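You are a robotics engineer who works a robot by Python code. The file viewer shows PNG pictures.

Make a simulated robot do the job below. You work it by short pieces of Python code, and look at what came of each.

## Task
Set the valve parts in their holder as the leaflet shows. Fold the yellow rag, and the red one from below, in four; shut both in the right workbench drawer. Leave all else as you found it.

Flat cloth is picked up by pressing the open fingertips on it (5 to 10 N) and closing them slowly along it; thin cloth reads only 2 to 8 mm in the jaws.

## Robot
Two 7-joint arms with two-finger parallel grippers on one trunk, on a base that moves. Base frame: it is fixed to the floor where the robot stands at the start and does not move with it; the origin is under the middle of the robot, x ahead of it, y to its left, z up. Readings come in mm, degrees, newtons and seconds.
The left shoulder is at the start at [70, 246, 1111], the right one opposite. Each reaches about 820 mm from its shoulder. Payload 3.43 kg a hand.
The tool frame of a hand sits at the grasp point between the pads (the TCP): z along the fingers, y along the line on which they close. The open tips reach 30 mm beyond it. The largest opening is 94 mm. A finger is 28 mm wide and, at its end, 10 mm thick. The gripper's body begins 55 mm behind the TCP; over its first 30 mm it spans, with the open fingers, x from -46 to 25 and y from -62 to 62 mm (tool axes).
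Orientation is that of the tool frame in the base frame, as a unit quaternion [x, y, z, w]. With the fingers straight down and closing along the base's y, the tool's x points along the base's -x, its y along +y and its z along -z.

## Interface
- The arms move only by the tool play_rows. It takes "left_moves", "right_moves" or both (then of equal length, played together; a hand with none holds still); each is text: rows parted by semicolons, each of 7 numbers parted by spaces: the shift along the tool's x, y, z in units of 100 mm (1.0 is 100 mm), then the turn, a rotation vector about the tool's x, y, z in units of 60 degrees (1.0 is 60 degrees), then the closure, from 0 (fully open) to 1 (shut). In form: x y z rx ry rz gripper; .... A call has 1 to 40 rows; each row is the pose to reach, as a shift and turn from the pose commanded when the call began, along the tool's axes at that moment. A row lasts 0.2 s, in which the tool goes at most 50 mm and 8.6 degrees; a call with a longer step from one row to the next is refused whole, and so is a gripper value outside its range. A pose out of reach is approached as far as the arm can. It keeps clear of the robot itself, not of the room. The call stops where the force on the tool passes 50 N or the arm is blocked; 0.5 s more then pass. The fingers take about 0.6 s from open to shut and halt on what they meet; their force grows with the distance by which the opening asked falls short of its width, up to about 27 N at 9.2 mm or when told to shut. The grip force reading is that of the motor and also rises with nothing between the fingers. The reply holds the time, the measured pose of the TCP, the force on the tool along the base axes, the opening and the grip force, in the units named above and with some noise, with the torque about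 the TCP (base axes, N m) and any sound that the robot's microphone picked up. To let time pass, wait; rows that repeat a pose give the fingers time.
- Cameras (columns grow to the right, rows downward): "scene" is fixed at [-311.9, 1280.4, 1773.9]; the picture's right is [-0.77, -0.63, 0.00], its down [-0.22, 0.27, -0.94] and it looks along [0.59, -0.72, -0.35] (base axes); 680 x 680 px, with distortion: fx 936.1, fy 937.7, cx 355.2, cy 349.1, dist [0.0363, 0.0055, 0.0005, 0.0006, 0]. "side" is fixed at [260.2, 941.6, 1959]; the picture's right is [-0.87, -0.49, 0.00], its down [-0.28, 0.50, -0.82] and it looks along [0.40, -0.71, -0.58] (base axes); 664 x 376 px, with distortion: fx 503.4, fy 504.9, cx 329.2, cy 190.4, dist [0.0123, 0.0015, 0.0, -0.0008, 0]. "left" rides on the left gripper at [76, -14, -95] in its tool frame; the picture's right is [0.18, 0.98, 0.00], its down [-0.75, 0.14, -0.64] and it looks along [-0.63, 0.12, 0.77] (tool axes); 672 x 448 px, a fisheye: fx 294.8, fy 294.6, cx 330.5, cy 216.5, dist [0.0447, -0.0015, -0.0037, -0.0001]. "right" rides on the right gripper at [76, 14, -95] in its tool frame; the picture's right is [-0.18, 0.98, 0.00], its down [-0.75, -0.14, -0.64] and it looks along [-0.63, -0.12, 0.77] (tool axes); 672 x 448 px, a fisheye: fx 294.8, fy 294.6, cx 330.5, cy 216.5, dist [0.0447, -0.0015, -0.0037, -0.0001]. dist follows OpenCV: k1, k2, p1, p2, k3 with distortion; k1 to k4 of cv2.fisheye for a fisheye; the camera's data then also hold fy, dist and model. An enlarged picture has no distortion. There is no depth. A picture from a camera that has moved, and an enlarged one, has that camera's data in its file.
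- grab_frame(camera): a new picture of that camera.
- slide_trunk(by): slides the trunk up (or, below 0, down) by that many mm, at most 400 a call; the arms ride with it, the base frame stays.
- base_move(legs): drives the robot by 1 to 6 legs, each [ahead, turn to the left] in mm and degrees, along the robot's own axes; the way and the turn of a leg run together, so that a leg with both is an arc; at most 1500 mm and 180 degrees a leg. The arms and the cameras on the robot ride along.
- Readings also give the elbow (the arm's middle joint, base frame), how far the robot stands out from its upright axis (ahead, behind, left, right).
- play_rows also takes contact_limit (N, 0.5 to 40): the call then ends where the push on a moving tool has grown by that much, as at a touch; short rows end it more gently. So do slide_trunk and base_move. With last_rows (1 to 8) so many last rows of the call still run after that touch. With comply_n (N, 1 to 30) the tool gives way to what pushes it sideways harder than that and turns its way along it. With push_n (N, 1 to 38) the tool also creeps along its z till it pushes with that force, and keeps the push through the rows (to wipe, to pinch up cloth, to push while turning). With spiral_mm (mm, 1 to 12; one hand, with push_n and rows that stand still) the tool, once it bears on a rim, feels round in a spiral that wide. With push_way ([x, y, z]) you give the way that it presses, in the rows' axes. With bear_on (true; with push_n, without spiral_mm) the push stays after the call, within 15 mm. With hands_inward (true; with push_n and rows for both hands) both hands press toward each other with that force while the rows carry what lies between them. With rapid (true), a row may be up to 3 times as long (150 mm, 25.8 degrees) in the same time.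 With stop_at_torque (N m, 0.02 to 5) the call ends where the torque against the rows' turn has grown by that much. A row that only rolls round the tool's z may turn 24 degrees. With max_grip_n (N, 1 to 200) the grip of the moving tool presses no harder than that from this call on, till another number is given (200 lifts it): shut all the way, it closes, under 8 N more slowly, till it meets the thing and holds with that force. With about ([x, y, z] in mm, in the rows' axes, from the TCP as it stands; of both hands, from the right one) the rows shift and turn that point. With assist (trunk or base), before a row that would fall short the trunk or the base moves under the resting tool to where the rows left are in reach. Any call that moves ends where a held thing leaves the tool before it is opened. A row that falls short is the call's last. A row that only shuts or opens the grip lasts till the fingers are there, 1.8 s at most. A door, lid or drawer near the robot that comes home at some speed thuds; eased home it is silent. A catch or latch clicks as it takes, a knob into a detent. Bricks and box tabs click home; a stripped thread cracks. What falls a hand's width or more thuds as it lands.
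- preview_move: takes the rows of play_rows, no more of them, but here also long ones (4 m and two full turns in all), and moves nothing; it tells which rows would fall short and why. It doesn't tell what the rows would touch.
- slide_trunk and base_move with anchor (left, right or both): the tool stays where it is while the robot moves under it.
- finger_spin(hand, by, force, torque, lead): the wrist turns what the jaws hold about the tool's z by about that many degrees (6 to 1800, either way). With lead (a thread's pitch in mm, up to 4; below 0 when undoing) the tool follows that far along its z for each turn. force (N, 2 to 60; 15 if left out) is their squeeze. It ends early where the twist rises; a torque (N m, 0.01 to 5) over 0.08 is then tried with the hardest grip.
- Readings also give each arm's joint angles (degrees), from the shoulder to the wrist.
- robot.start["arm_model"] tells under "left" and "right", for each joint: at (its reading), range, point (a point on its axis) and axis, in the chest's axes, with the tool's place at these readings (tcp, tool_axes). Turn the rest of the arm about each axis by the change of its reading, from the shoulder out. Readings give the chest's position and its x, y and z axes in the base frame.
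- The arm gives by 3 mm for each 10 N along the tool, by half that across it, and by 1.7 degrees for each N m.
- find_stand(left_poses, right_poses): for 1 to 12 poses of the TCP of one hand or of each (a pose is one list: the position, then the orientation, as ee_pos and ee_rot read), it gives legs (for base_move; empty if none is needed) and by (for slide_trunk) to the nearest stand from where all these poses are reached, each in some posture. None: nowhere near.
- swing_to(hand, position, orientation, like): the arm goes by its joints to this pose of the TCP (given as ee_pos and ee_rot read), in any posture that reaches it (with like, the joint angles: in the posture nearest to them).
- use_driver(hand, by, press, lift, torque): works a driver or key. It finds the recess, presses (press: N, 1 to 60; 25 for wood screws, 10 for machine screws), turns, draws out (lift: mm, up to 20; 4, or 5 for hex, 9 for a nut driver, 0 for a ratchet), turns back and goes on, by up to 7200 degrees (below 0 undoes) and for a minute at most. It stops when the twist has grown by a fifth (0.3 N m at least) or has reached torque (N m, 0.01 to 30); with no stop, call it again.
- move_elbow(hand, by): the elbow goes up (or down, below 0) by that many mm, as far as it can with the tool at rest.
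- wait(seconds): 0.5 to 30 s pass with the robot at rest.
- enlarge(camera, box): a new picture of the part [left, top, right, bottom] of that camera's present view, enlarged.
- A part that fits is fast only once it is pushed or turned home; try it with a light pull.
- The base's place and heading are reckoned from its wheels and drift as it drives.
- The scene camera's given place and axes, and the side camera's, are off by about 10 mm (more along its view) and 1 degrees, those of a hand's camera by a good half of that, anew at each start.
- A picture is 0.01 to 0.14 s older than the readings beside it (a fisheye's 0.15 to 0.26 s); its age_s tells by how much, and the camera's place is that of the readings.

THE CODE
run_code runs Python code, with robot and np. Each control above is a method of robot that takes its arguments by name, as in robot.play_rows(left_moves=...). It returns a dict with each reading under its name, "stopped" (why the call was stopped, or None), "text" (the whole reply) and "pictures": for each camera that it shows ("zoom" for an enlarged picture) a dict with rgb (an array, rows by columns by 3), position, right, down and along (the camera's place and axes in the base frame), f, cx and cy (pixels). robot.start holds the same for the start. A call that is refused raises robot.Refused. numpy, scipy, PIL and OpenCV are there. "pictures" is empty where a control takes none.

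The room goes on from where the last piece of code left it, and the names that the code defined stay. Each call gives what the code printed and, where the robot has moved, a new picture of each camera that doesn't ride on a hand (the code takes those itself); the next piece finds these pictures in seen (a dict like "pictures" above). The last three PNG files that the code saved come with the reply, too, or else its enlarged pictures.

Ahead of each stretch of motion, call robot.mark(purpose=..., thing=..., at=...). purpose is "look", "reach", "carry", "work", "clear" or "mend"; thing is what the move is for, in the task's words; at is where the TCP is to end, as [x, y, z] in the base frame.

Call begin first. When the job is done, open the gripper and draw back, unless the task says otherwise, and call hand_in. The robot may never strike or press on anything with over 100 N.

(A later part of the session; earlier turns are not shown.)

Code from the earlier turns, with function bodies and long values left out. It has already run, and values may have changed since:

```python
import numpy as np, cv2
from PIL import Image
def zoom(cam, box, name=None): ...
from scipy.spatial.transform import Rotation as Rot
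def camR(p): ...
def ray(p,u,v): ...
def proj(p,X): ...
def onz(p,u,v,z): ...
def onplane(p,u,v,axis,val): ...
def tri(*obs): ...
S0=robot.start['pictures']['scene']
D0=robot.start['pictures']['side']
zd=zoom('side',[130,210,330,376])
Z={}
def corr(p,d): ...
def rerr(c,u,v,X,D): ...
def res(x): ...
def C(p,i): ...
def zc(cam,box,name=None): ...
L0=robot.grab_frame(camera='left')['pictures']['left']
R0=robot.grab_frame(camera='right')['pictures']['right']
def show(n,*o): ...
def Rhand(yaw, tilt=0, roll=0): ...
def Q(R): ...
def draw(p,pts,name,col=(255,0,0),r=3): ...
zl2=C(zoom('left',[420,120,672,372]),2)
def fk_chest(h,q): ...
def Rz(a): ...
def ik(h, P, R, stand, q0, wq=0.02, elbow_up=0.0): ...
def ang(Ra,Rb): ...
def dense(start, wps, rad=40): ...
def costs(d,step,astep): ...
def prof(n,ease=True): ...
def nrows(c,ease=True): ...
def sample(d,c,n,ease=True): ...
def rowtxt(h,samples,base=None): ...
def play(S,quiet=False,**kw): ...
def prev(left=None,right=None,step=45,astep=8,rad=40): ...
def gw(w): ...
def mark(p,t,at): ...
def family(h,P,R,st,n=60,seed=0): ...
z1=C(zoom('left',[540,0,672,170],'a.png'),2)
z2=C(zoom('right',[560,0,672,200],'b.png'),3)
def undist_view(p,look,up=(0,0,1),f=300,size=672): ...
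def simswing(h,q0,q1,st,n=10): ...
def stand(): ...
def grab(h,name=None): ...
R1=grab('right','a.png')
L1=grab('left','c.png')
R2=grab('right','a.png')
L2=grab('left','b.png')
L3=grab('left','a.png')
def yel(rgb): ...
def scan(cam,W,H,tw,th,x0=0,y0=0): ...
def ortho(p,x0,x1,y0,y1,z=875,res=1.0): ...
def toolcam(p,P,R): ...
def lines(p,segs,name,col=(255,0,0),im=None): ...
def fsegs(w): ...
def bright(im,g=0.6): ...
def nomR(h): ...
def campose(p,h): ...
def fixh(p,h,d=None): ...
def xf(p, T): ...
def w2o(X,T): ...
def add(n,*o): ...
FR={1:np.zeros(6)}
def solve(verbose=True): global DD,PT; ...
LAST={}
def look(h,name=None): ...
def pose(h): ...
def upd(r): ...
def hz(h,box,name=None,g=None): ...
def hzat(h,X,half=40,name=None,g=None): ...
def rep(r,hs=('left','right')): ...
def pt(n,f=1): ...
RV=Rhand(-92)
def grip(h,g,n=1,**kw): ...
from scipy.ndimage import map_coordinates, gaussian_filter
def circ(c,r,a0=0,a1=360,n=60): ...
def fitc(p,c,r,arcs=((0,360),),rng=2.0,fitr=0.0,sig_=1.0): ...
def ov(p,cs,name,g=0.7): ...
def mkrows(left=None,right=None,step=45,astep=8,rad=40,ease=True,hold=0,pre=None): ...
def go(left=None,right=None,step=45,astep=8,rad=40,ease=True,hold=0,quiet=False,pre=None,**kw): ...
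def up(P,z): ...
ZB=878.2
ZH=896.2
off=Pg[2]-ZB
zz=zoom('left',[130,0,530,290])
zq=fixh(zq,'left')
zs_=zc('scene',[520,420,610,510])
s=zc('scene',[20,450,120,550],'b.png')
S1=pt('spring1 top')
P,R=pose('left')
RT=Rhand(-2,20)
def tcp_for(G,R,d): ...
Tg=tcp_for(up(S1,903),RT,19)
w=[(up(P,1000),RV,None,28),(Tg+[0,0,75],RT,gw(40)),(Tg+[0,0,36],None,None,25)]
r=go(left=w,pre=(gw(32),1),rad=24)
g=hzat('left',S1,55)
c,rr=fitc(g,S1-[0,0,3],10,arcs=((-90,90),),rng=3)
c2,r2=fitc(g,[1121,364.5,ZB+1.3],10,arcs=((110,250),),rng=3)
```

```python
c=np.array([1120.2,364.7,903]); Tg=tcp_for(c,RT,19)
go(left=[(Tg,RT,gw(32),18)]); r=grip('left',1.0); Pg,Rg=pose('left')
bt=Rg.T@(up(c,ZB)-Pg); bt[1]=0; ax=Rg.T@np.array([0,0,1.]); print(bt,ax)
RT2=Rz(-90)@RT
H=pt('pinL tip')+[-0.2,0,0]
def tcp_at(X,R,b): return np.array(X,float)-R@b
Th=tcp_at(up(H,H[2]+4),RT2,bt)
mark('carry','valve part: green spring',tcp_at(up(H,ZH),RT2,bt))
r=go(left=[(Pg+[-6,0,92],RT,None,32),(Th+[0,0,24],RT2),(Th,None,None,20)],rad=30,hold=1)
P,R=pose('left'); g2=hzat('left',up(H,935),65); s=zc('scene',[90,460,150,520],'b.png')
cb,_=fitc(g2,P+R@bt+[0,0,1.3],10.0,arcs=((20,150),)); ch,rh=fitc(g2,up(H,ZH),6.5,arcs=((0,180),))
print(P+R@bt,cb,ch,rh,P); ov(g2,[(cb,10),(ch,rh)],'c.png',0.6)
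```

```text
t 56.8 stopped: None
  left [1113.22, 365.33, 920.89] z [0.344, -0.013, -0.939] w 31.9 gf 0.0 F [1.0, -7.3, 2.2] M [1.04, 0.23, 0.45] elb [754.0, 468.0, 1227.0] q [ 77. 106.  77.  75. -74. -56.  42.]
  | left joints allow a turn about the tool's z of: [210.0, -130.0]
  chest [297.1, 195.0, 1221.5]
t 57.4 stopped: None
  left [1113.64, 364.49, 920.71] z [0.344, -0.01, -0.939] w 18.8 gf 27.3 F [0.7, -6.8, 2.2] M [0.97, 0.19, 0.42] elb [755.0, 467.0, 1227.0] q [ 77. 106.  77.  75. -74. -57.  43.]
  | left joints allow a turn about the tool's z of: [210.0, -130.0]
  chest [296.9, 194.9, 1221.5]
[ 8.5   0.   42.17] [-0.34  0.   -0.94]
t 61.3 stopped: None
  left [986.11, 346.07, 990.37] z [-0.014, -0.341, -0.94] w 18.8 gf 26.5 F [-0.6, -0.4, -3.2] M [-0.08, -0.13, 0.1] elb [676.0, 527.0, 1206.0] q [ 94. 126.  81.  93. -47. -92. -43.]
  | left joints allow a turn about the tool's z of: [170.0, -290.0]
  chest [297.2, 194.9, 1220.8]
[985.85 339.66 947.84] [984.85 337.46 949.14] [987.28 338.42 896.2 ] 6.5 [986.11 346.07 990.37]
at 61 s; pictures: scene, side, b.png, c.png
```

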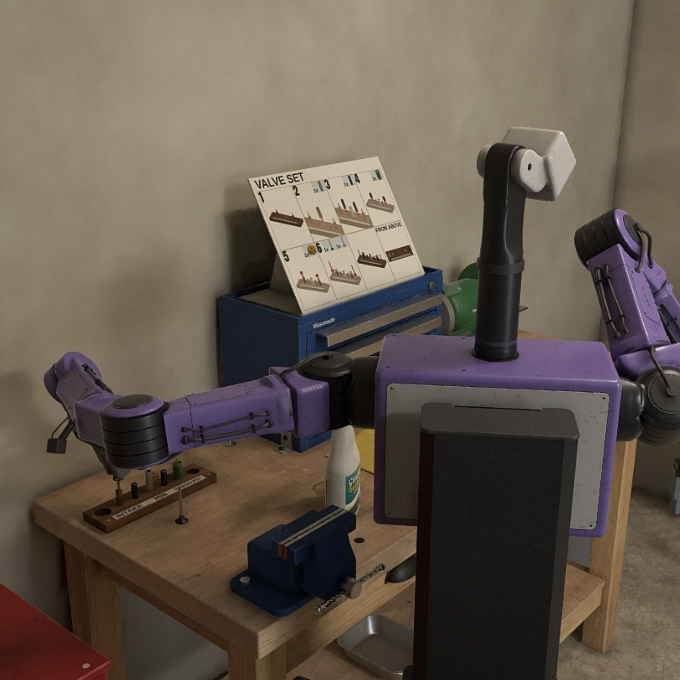

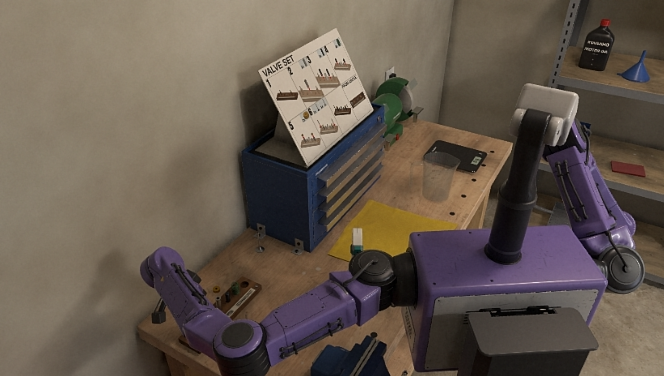

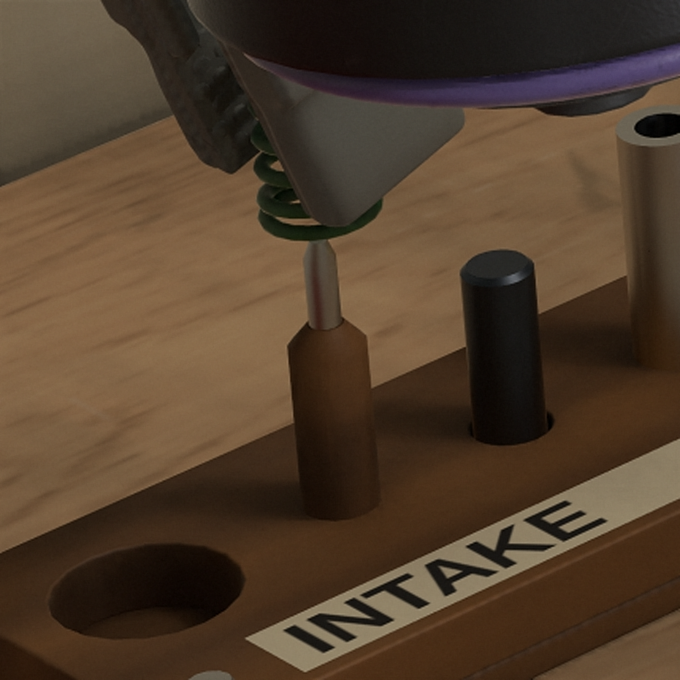

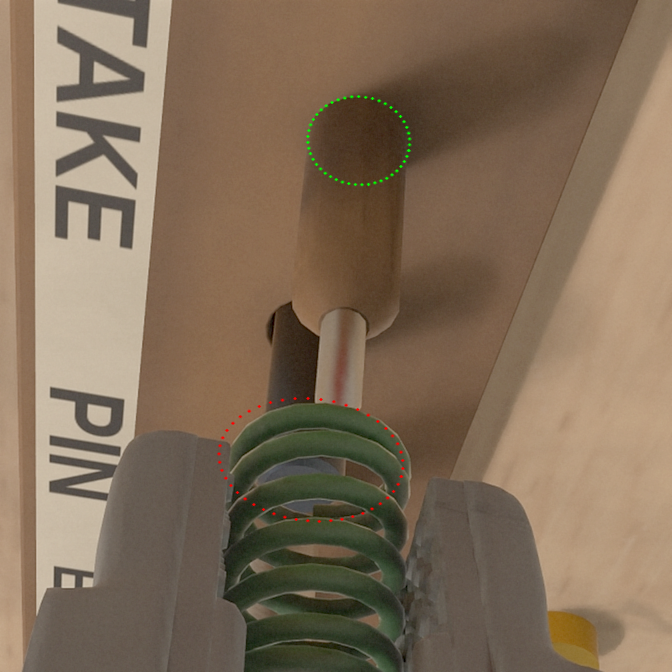

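```python
dz=(P+R@bt)[2]-ZH
tx,ty=P[0]+1.4,P[1]+0.3
r=go(left=[([tx,ty,P[2]-8],RT2,None,10),([tx,ty,P[2]-dz+12],None,None,12),([tx,ty,P[2]-dz-1.5],None,None,6)],rad=0,ease=False,contact_limit=5)
P,R=pose('left'); print('gap',(P+R@bt)[2]-ZH); s=zc('scene',[90,460,150,520],'b.png')
```

```text
t 64.1 stopped: None
  left [987.47, 346.56, 938.61] z [-0.012, -0.341, -0.94] w 18.8 gf 26.8 F [1.0, 1.1, 3.4] M [-0.03, -0.01, 0.0] elb [683.0, 522.0, 1196.0] q [ 97. 124.  71.  90. -50. -83. -49.]
  | left joints allow a turn about the tool's z of: [140.0, -290.0]
  chest [296.6, 194.9, 1220.9]
gap -0.12590871587713082
at 64 s; pictures: scene, side, b.png
```

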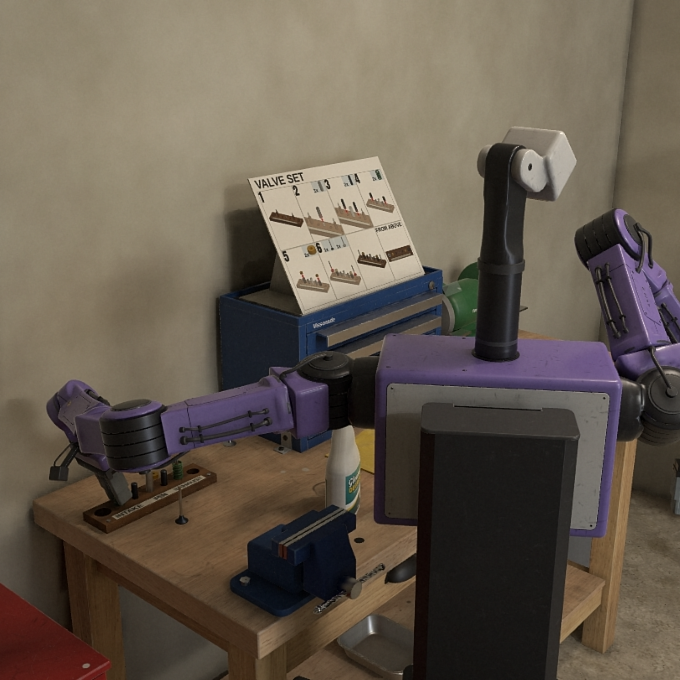

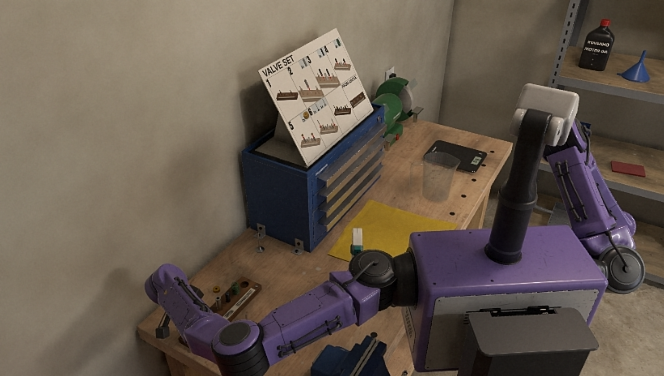

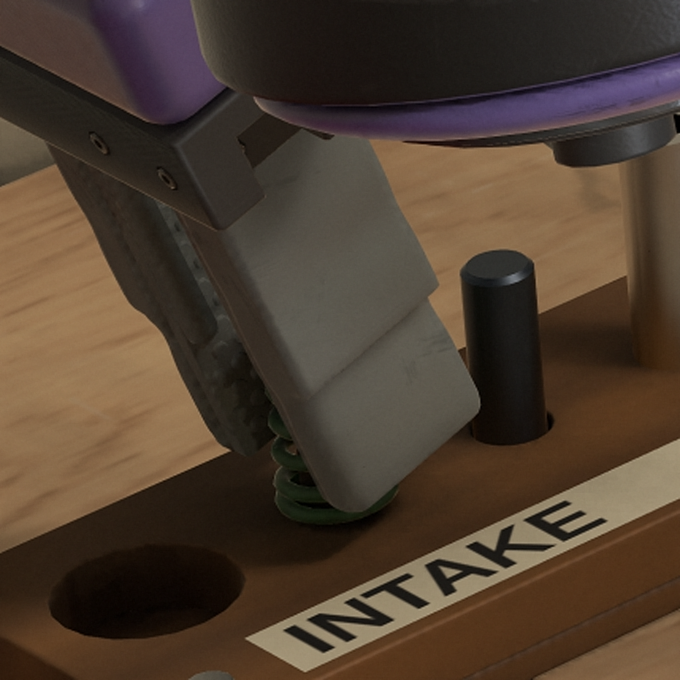

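```python
K=pt('ret'); P,R=pose('left')
mark('reach','valve part: yellow retainer',up(K,910))
r=go(left=[(up(P,1003),RT2,None,28),(up(K,1003),RV,gw(34)),(up(K,940),None,None,28)],pre=(gw(32),1),rad=24)
g=hzat('left',K,50); c,rr=fitc(g,K,10,fitr=0.2); c2,r2=fitc(g,K,3.1,fitr=0.2); c3,r3=fitc(g,up(K,ZB),10,arcs=((10,170),)); print(c,rr,c2,r2,c3,K); ov(g,[(c,rr),(c2,r2),(c3,r3)],'a.png')
```

```text
t 67.0 stopped: None
  left [1051.4, 210.03, 938.68] z [-0.005, -0.002, -1.0] w 34.8 gf 0.0 F [0.6, 0.1, 3.0] M [-0.01, 0.12, -0.07] elb [796.0, 410.0, 1215.0] q [ 81.  92.  83.  78. -60. -89. -23.]
  | left joints allow a turn about the tool's z of: [150.0, -190.0]
  chest [296.9, 194.7, 1220.8]
[1050.25  209.95  886.48] 10.299999999999999 [1050.25  209.95  886.48] 3.15 [1050.1  210.   878.2] [1050.5   209.6   886.48]
at 67 s; pictures: scene, side, a.png
```

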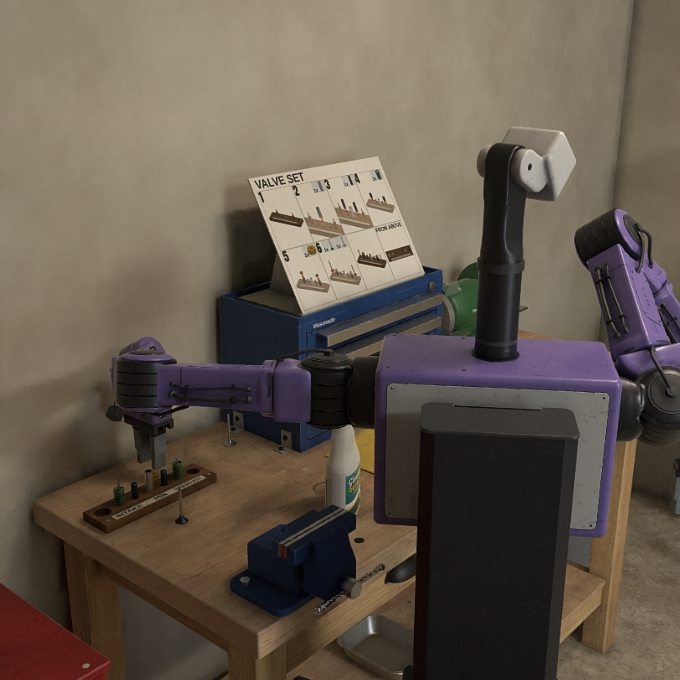

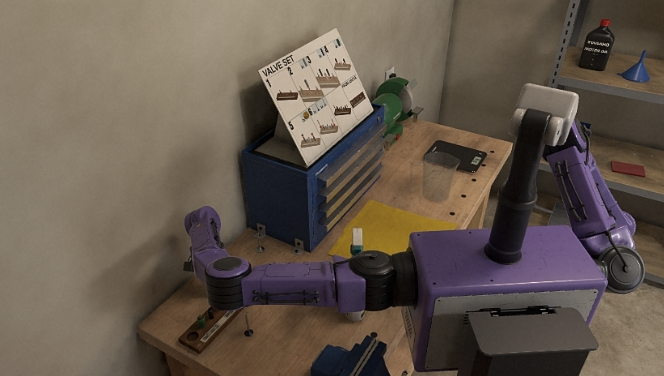

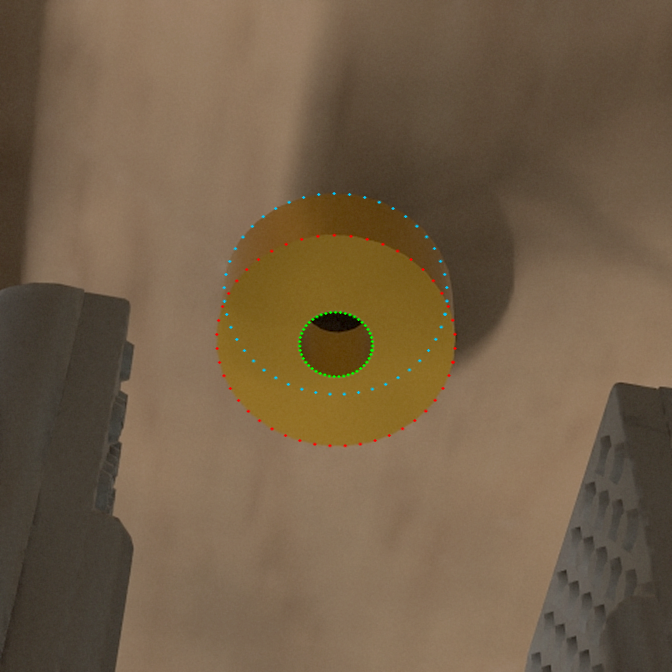

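```python
r=go(left=[(up(c,909.5),RV,gw(30),15)]); r=grip('left',1.0); Pg,Rg=pose('left'); off=Pg[2]-ZB
H=np.array([982.7,202.2,943.7])
mark('carry','valve part: yellow retainer',up(H,930+off))
go(left=[(up(c,995),RV,None,30),(up(H,995),None),(up(H,H[2]+off+4),None,None,15)],rad=22,hold=1)
P,R=pose('left'); g2=hzat('left',up(H,940),50); s=zc('scene',[145,435,205,495],'b.png')
cb,_=fitc(g2,P+R@[0,0,off-8.2],3.15); ch,rh=fitc(g2,up(H,ZH+1.3),10,arcs=((10,170),))
print(cb,ch,rh,P); ov(g2,[(cb,3.15),(ch,rh),(up(H,931),2.5)],'c.png',0.6)
```

```text
t 68.0 stopped: None
  left [1050.0, 210.07, 909.74] z [0.001, 0.004, -1.0] w 29.7 gf 0.0 F [0.4, 0.5, 4.1] M [-0.05, 0.14, -0.06] elb [800.0, 403.0, 1211.0] q [ 80.  90.  80.  77. -61. -83. -25.]
  | left joints allow a turn about the tool's z of: [140.0, -190.0]
  chest [296.6, 194.7, 1220.9]
t 68.6 stopped: None
  left [1050.18, 210.13, 909.75] z [0.001, 0.003, -1.0] w 18.7 gf 26.6 F [0.9, 0.8, 3.7] M [-0.12, 0.12, -0.06] elb [800.0, 403.0, 1211.0] q [ 80.  90.  80.  77. -61. -83. -25.]
  | left joints allow a turn about the tool's z of: [140.0, -190.0]
  chest [296.8, 194.9, 1220.8]
t 70.6 stopped: None
  left [982.69, 201.63, 979.16] z [0.003, 0.002, -1.0] w 18.7 gf 26.8 F [0.4, 0.2, 2.7] M [-0.03, 0.11, -0.06] elb [767.0, 454.0, 1220.0] q [ 87. 103.  85. 100. -61. -98.  -7.]
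  | left joints allow a turn about the tool's z of: [160.0, -180.0]
  chest [297.0, 194.9, 1220.8]
[982.6  200.43 955.8 ] [981.15 203.35 897.5 ] 10 [982.69 201.63 979.16]
at 71 s; pictures: scene, side, b.png, c.png
```

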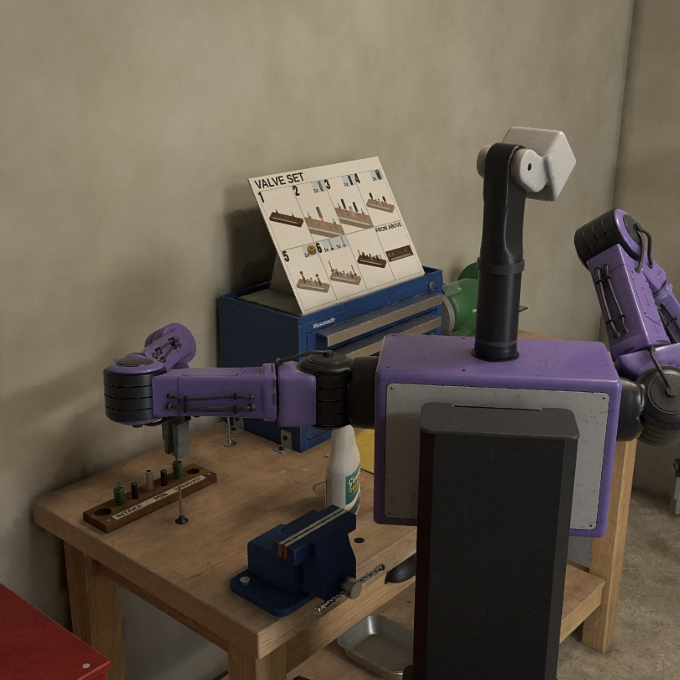

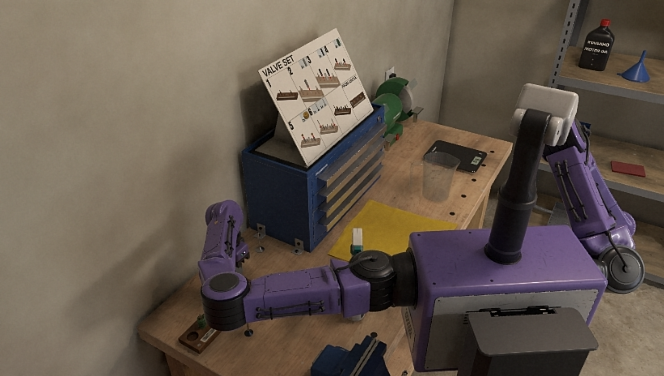

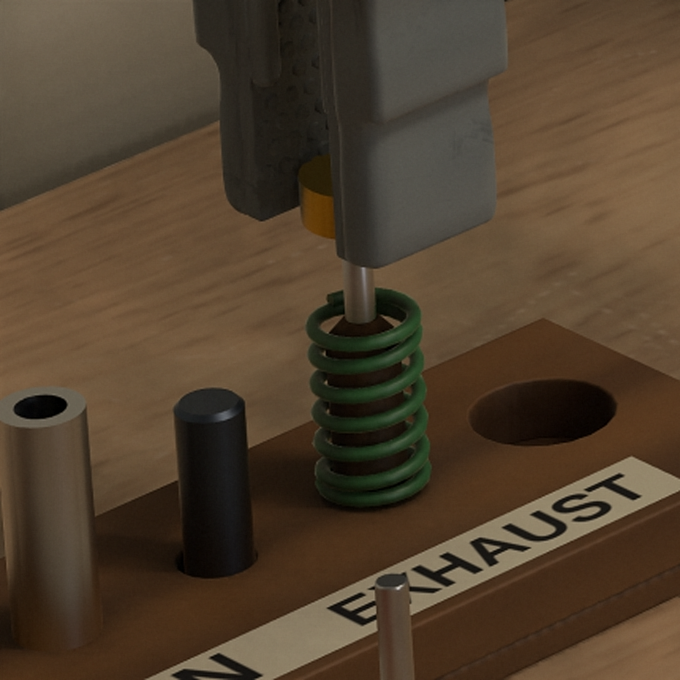

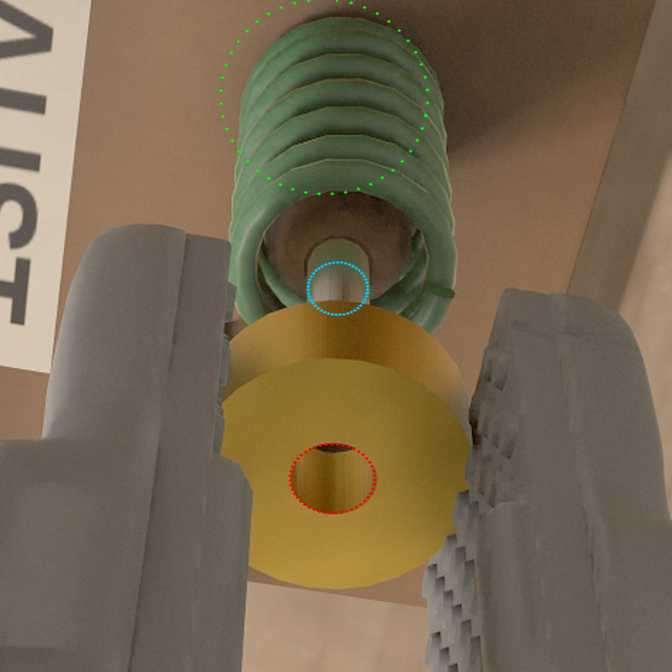

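```python
b0=P+R@[0,0,off]
cbb,_=fitc(g2,b0,10.3,arcs=((35,135),)); ctt,_=fitc(g2,P+R@[0,0,off-8.2],10.3,arcs=((35,135),(225,315))); cpin,rp=fitc(g2,[982.7,203,929],2.7,arcs=((0,180),),fitr=0.2)
print(b0,cbb,ctt,cpin,rp)
g3=hz('left',[270,30,400,160]); 
cr,rr=fitc(g3,[983.4,236.4,925.3],5.85); print('rod',cr)
ov(g2,[(cbb,10.3),(ctt,10.3),(cpin,rp)],'a.png',0.6)
s=zc('scene',[160,440,195,475],'b.png')
sv=dict(s); 
def o2w(X,T=None):
    T=FR[1] if T is None else T; Rm=Rot.from_rotvec(np.radians(T[3:])).as_matrix(); c=np.array([900,250,875.]); return (np.array(X)-c)@Rm.T+c+T[:3]
print(proj(s,o2w([982.7,202.2,929])),proj(s,o2w([982.7,202.2,947.6])),proj(s,o2w([982.7,202.2,955.8])), np.linalg.norm(proj(s,o2w([982.7+.62,202.2+.79,947.6]))-proj(s,o2w([982.7,202.2,947.6]))))
```

```text
[982.77 201.7  947.6 ] [982.77 200.55 947.6 ] [982.8  200.58 955.8 ] [982.6  203.15 929.  ] 2.6
rod [983.1  236.45 925.3 ]
[338.44 421.09] [330.09 289.38] [326.4  231.02] 8.063858545632458
at 71 s; pictures: a.png, b.png
```

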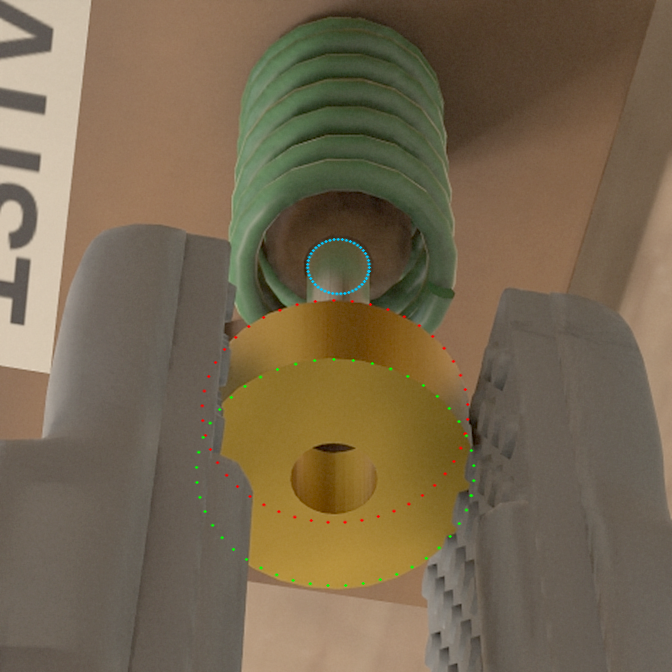

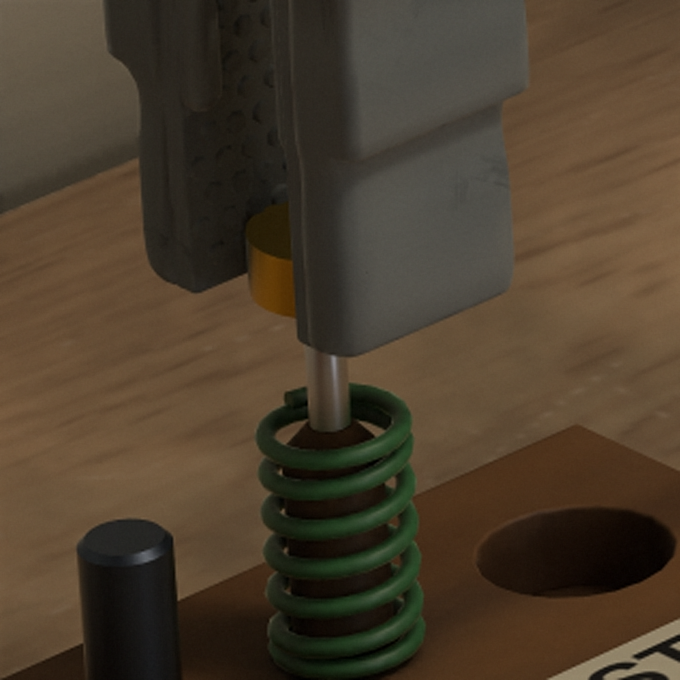

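```python
tx,ty=P[0]-0.15,P[1]+2.0
r=go(left=[([tx,ty,P[2]-2],RV,None,4),([tx,ty,928+off],None,None,5)],rad=0,ease=False,contact_limit=4)
P,R=pose('left'); print('bottom z',P[2]-off); s=zc('scene',[160,445,195,480],'b.png')
```

```text
t 72.5 stopped: stopped in row 5 (left hand): the force on the tool changed by as much as was asked; the commanded pose now lies on the row's line, as far along as the tool got
  left [982.58, 203.73, 961.59] z [-0.004, -0.003, -1.0] w 18.7 gf 27.3 F [-0.1, -0.3, 0.4] M [0.02, -0.04, -0.01] elb [768.0, 453.0, 1219.0] q [ 86. 102.  82.  99. -62. -94. -10.]
  | left joints allow a turn about the tool's z of: [160.0, -180.0]
  | stopped in row 5 (left hand): the force on the tool changed by as much as was asked; the commanded pose now lies on the row's line, as far along as the tool got
  chest [296.7, 195.0, 1220.8]
bottom z 930.0326656894728
at 73 s; pictures: scene, side, b.png
```

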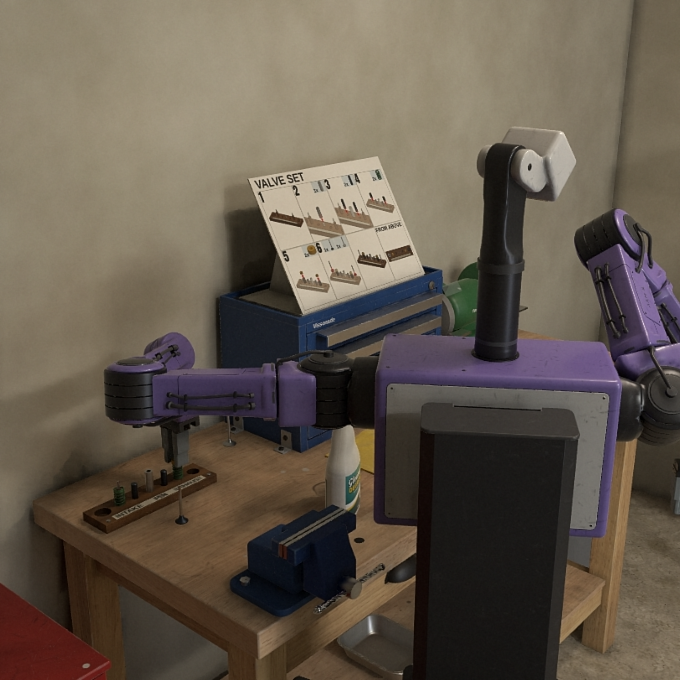

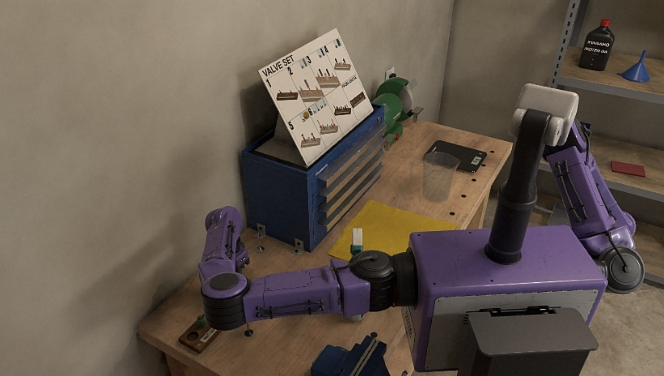

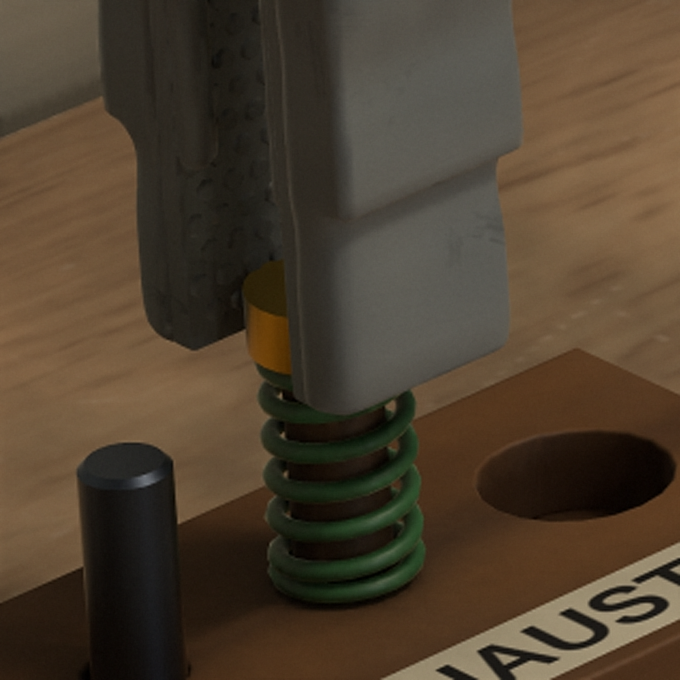

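```python
zoom('side',[545,20,664,100],'a.png'); zoom('side',[535,110,664,200],'b.png'); look('right','c.png')
```

```text
at 73 s; pictures: a.png, b.png, c.png
```

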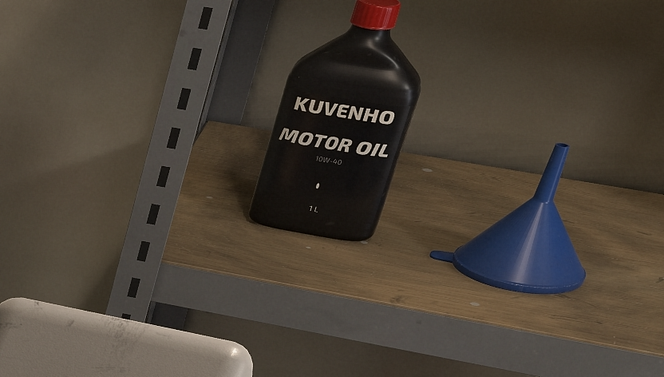

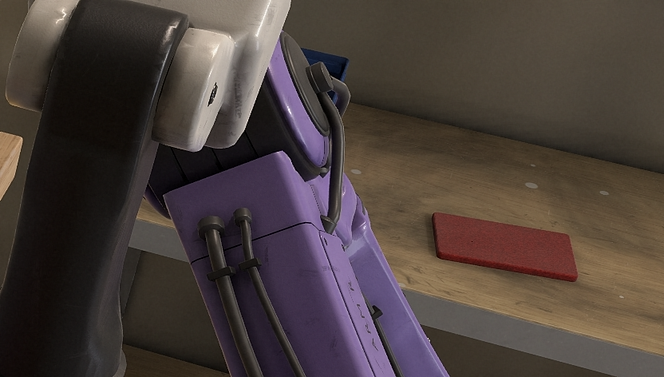

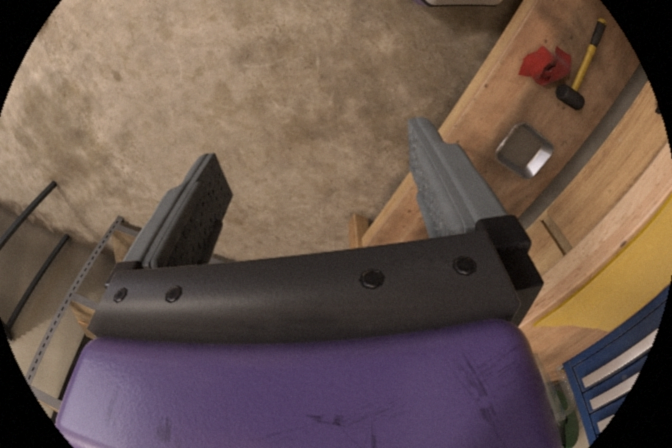

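```python
hz('right',[400,90,620,310],'a.png',0.7); zoom('scene',[230,560,430,680],'b.png'); hz('right',[200,100,440,270],'c.png',0.7)
```

```text
at 73 s; pictures: a.png, b.png, c.png
```

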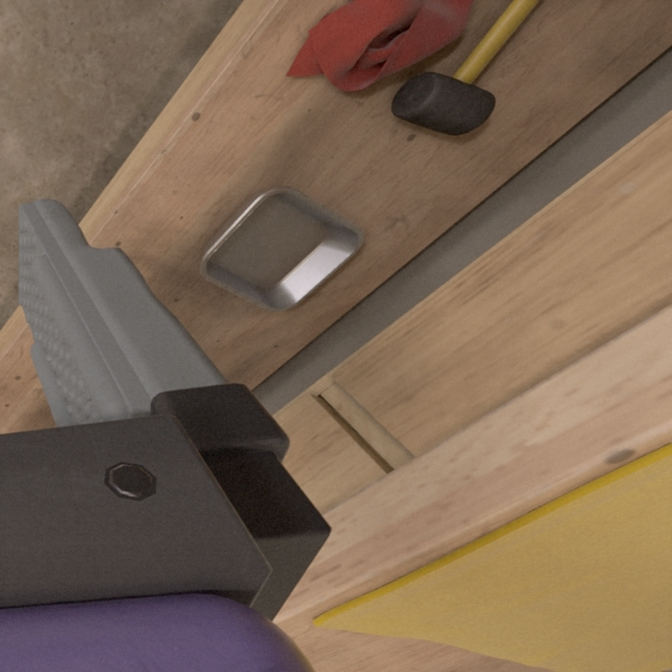

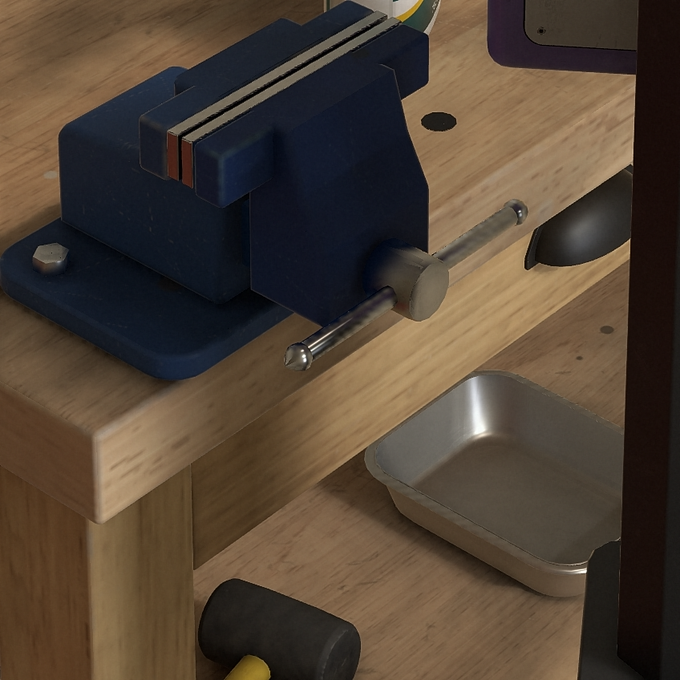

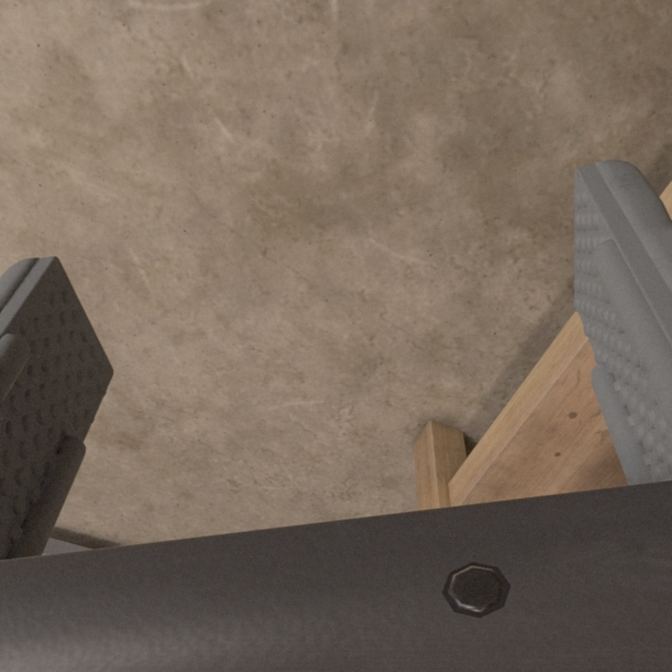

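```python
print('detect check',yel(zd['rgb'])[165:195,285:315].sum())
zoom('side',[375,85,465,165],'a.png')
q=zc('side',[320,190,470,270])
def hp(im,s=25,k=4):
    g=im.astype(float); return np.clip(128+k*(gaussian_filter(g.mean(2),1.5)-gaussian_filter(g.mean(2),s)),0,255).astype(np.uint8)
o1=ortho(C(Z['d3'],1),500,900,-450,-50,z=880); o2=ortho(fixh(R2,'right'),500,900,-450,-50,z=880); o3=ortho(fixh(R1,'right'),500,900,-450,-50,z=880)
Image.fromarray(np.vstack([np.hstack([o1,o2,o3]),np.hstack([np.dstack([hp(o,40,8)]*3) for o in (o1,o2,o3)])])).save('b.png')
hz('right',[540,190,672,440],'c.png',0.8)
```

```text
detect check 189
at 73 s; pictures: a.png, b.png, c.png
```

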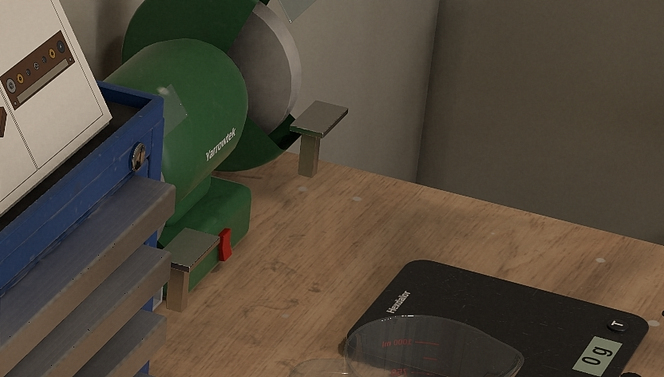

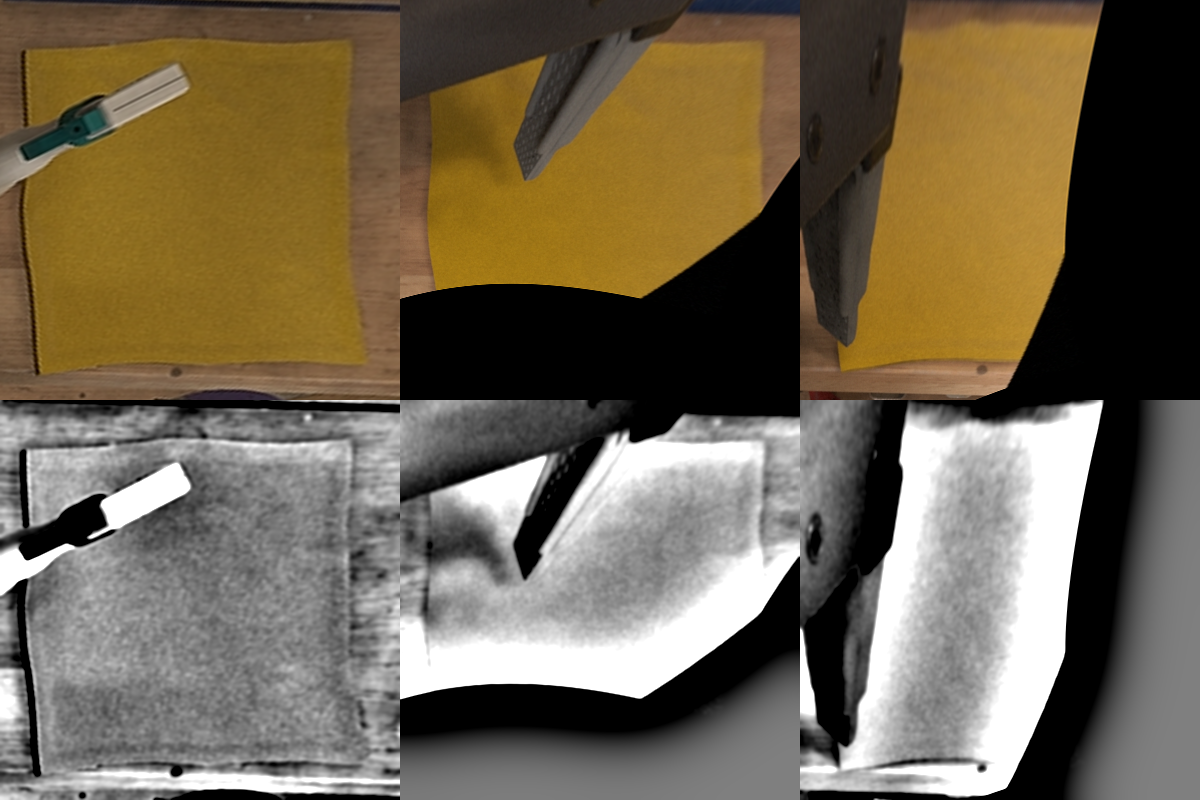

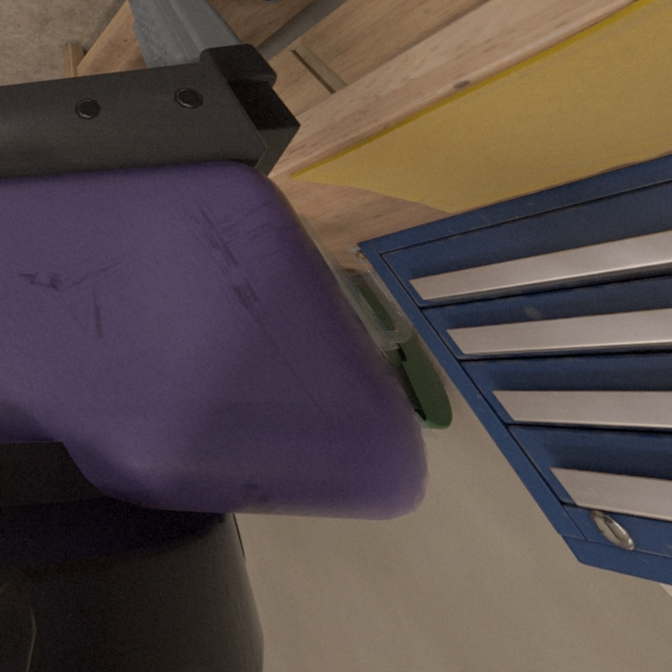

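```python
look('left','a.png'); hz('left',[20,20,240,300],'b.png',0.8); hz('left',[380,180,600,400],'c.png',0.8)
```

```text
at 73 s; pictures: a.png, b.png, c.png
```

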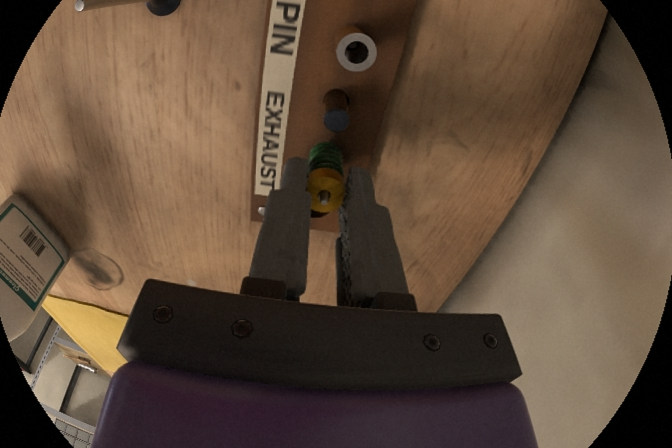

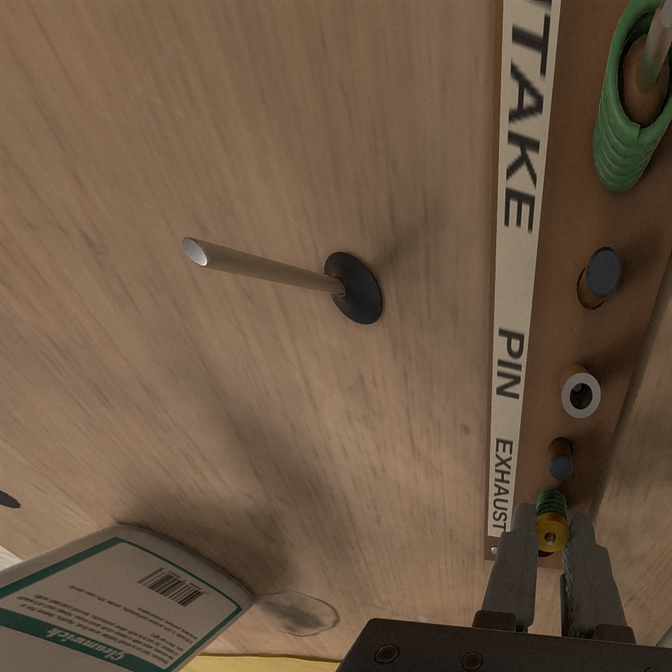

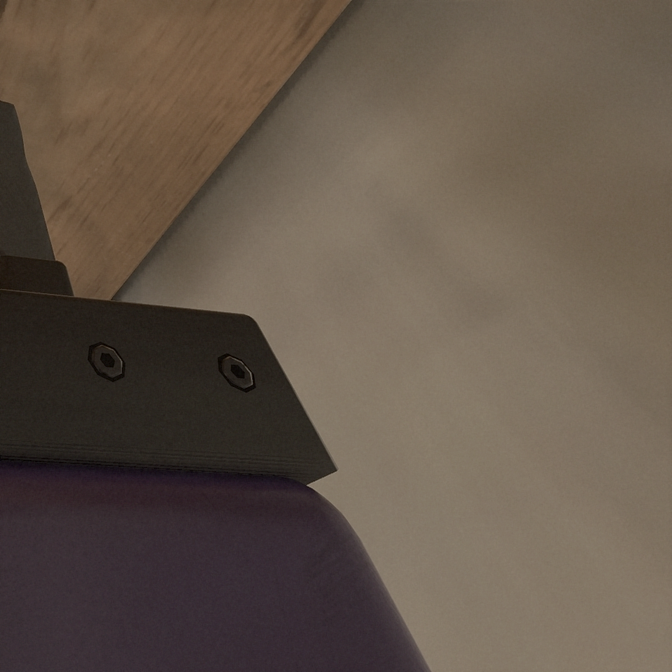

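```python
def yel2(rgb):
    hsv=cv2.cvtColor(rgb,cv2.COLOR_RGB2HSV)
    return ((hsv[...,0]>=15)&(hsv[...,0]<=27)&(hsv[...,1]>160)&(hsv[...,2]>50)).astype(np.uint8)
cands=[]
for nm,p in dict(L0=L0,L1=L1,L2=L2,L3=L3,R0=R0,R1=R1,R2=R2,R=LAST['right'],z1=z1,z2=z2,zl=zl2,l1=Z['l1'],S0=S0,D0=D0).items():
    n,lab,stt,cen=cv2.connectedComponentsWithStats(cv2.dilate(yel2(p['rgb']),np.ones((3,3))))
    for i in range(1,n):
        if 16<stt[i,4]<700:
            cx,cy=map(int,cen[i]); im=cv2.copyMakeBorder(p['rgb'],17,17,17,17,0)[cy:cy+34,cx:cx+34]
            cands.append((nm,cx,cy,cv2.resize(im,(100,100),interpolation=cv2.INTER_CUBIC)))
print(len(cands)); cands=cands[:144]
M=np.zeros((100*((len(cands)+11)//12),1200,3),np.uint8)
for i,c in enumerate(cands):
    M[i//12*100:i//12*100+100,i%12*100:i%12*100+100]=c[3]; cv2.putText(M,'%s %d,%d'%c[:3],(i%12*100+2,i//12*100+12),0,.35,(255,255,255))
Image.fromarray(M).save('a.png')
Image.fromarray(cv2.resize(L1['rgb'][:330,:],None,fx=2,fy=2,interpolation=cv2.INTER_CUBIC)).save('b.png')
```

```text
108
at 73 s; pictures: a.png, b.png
```

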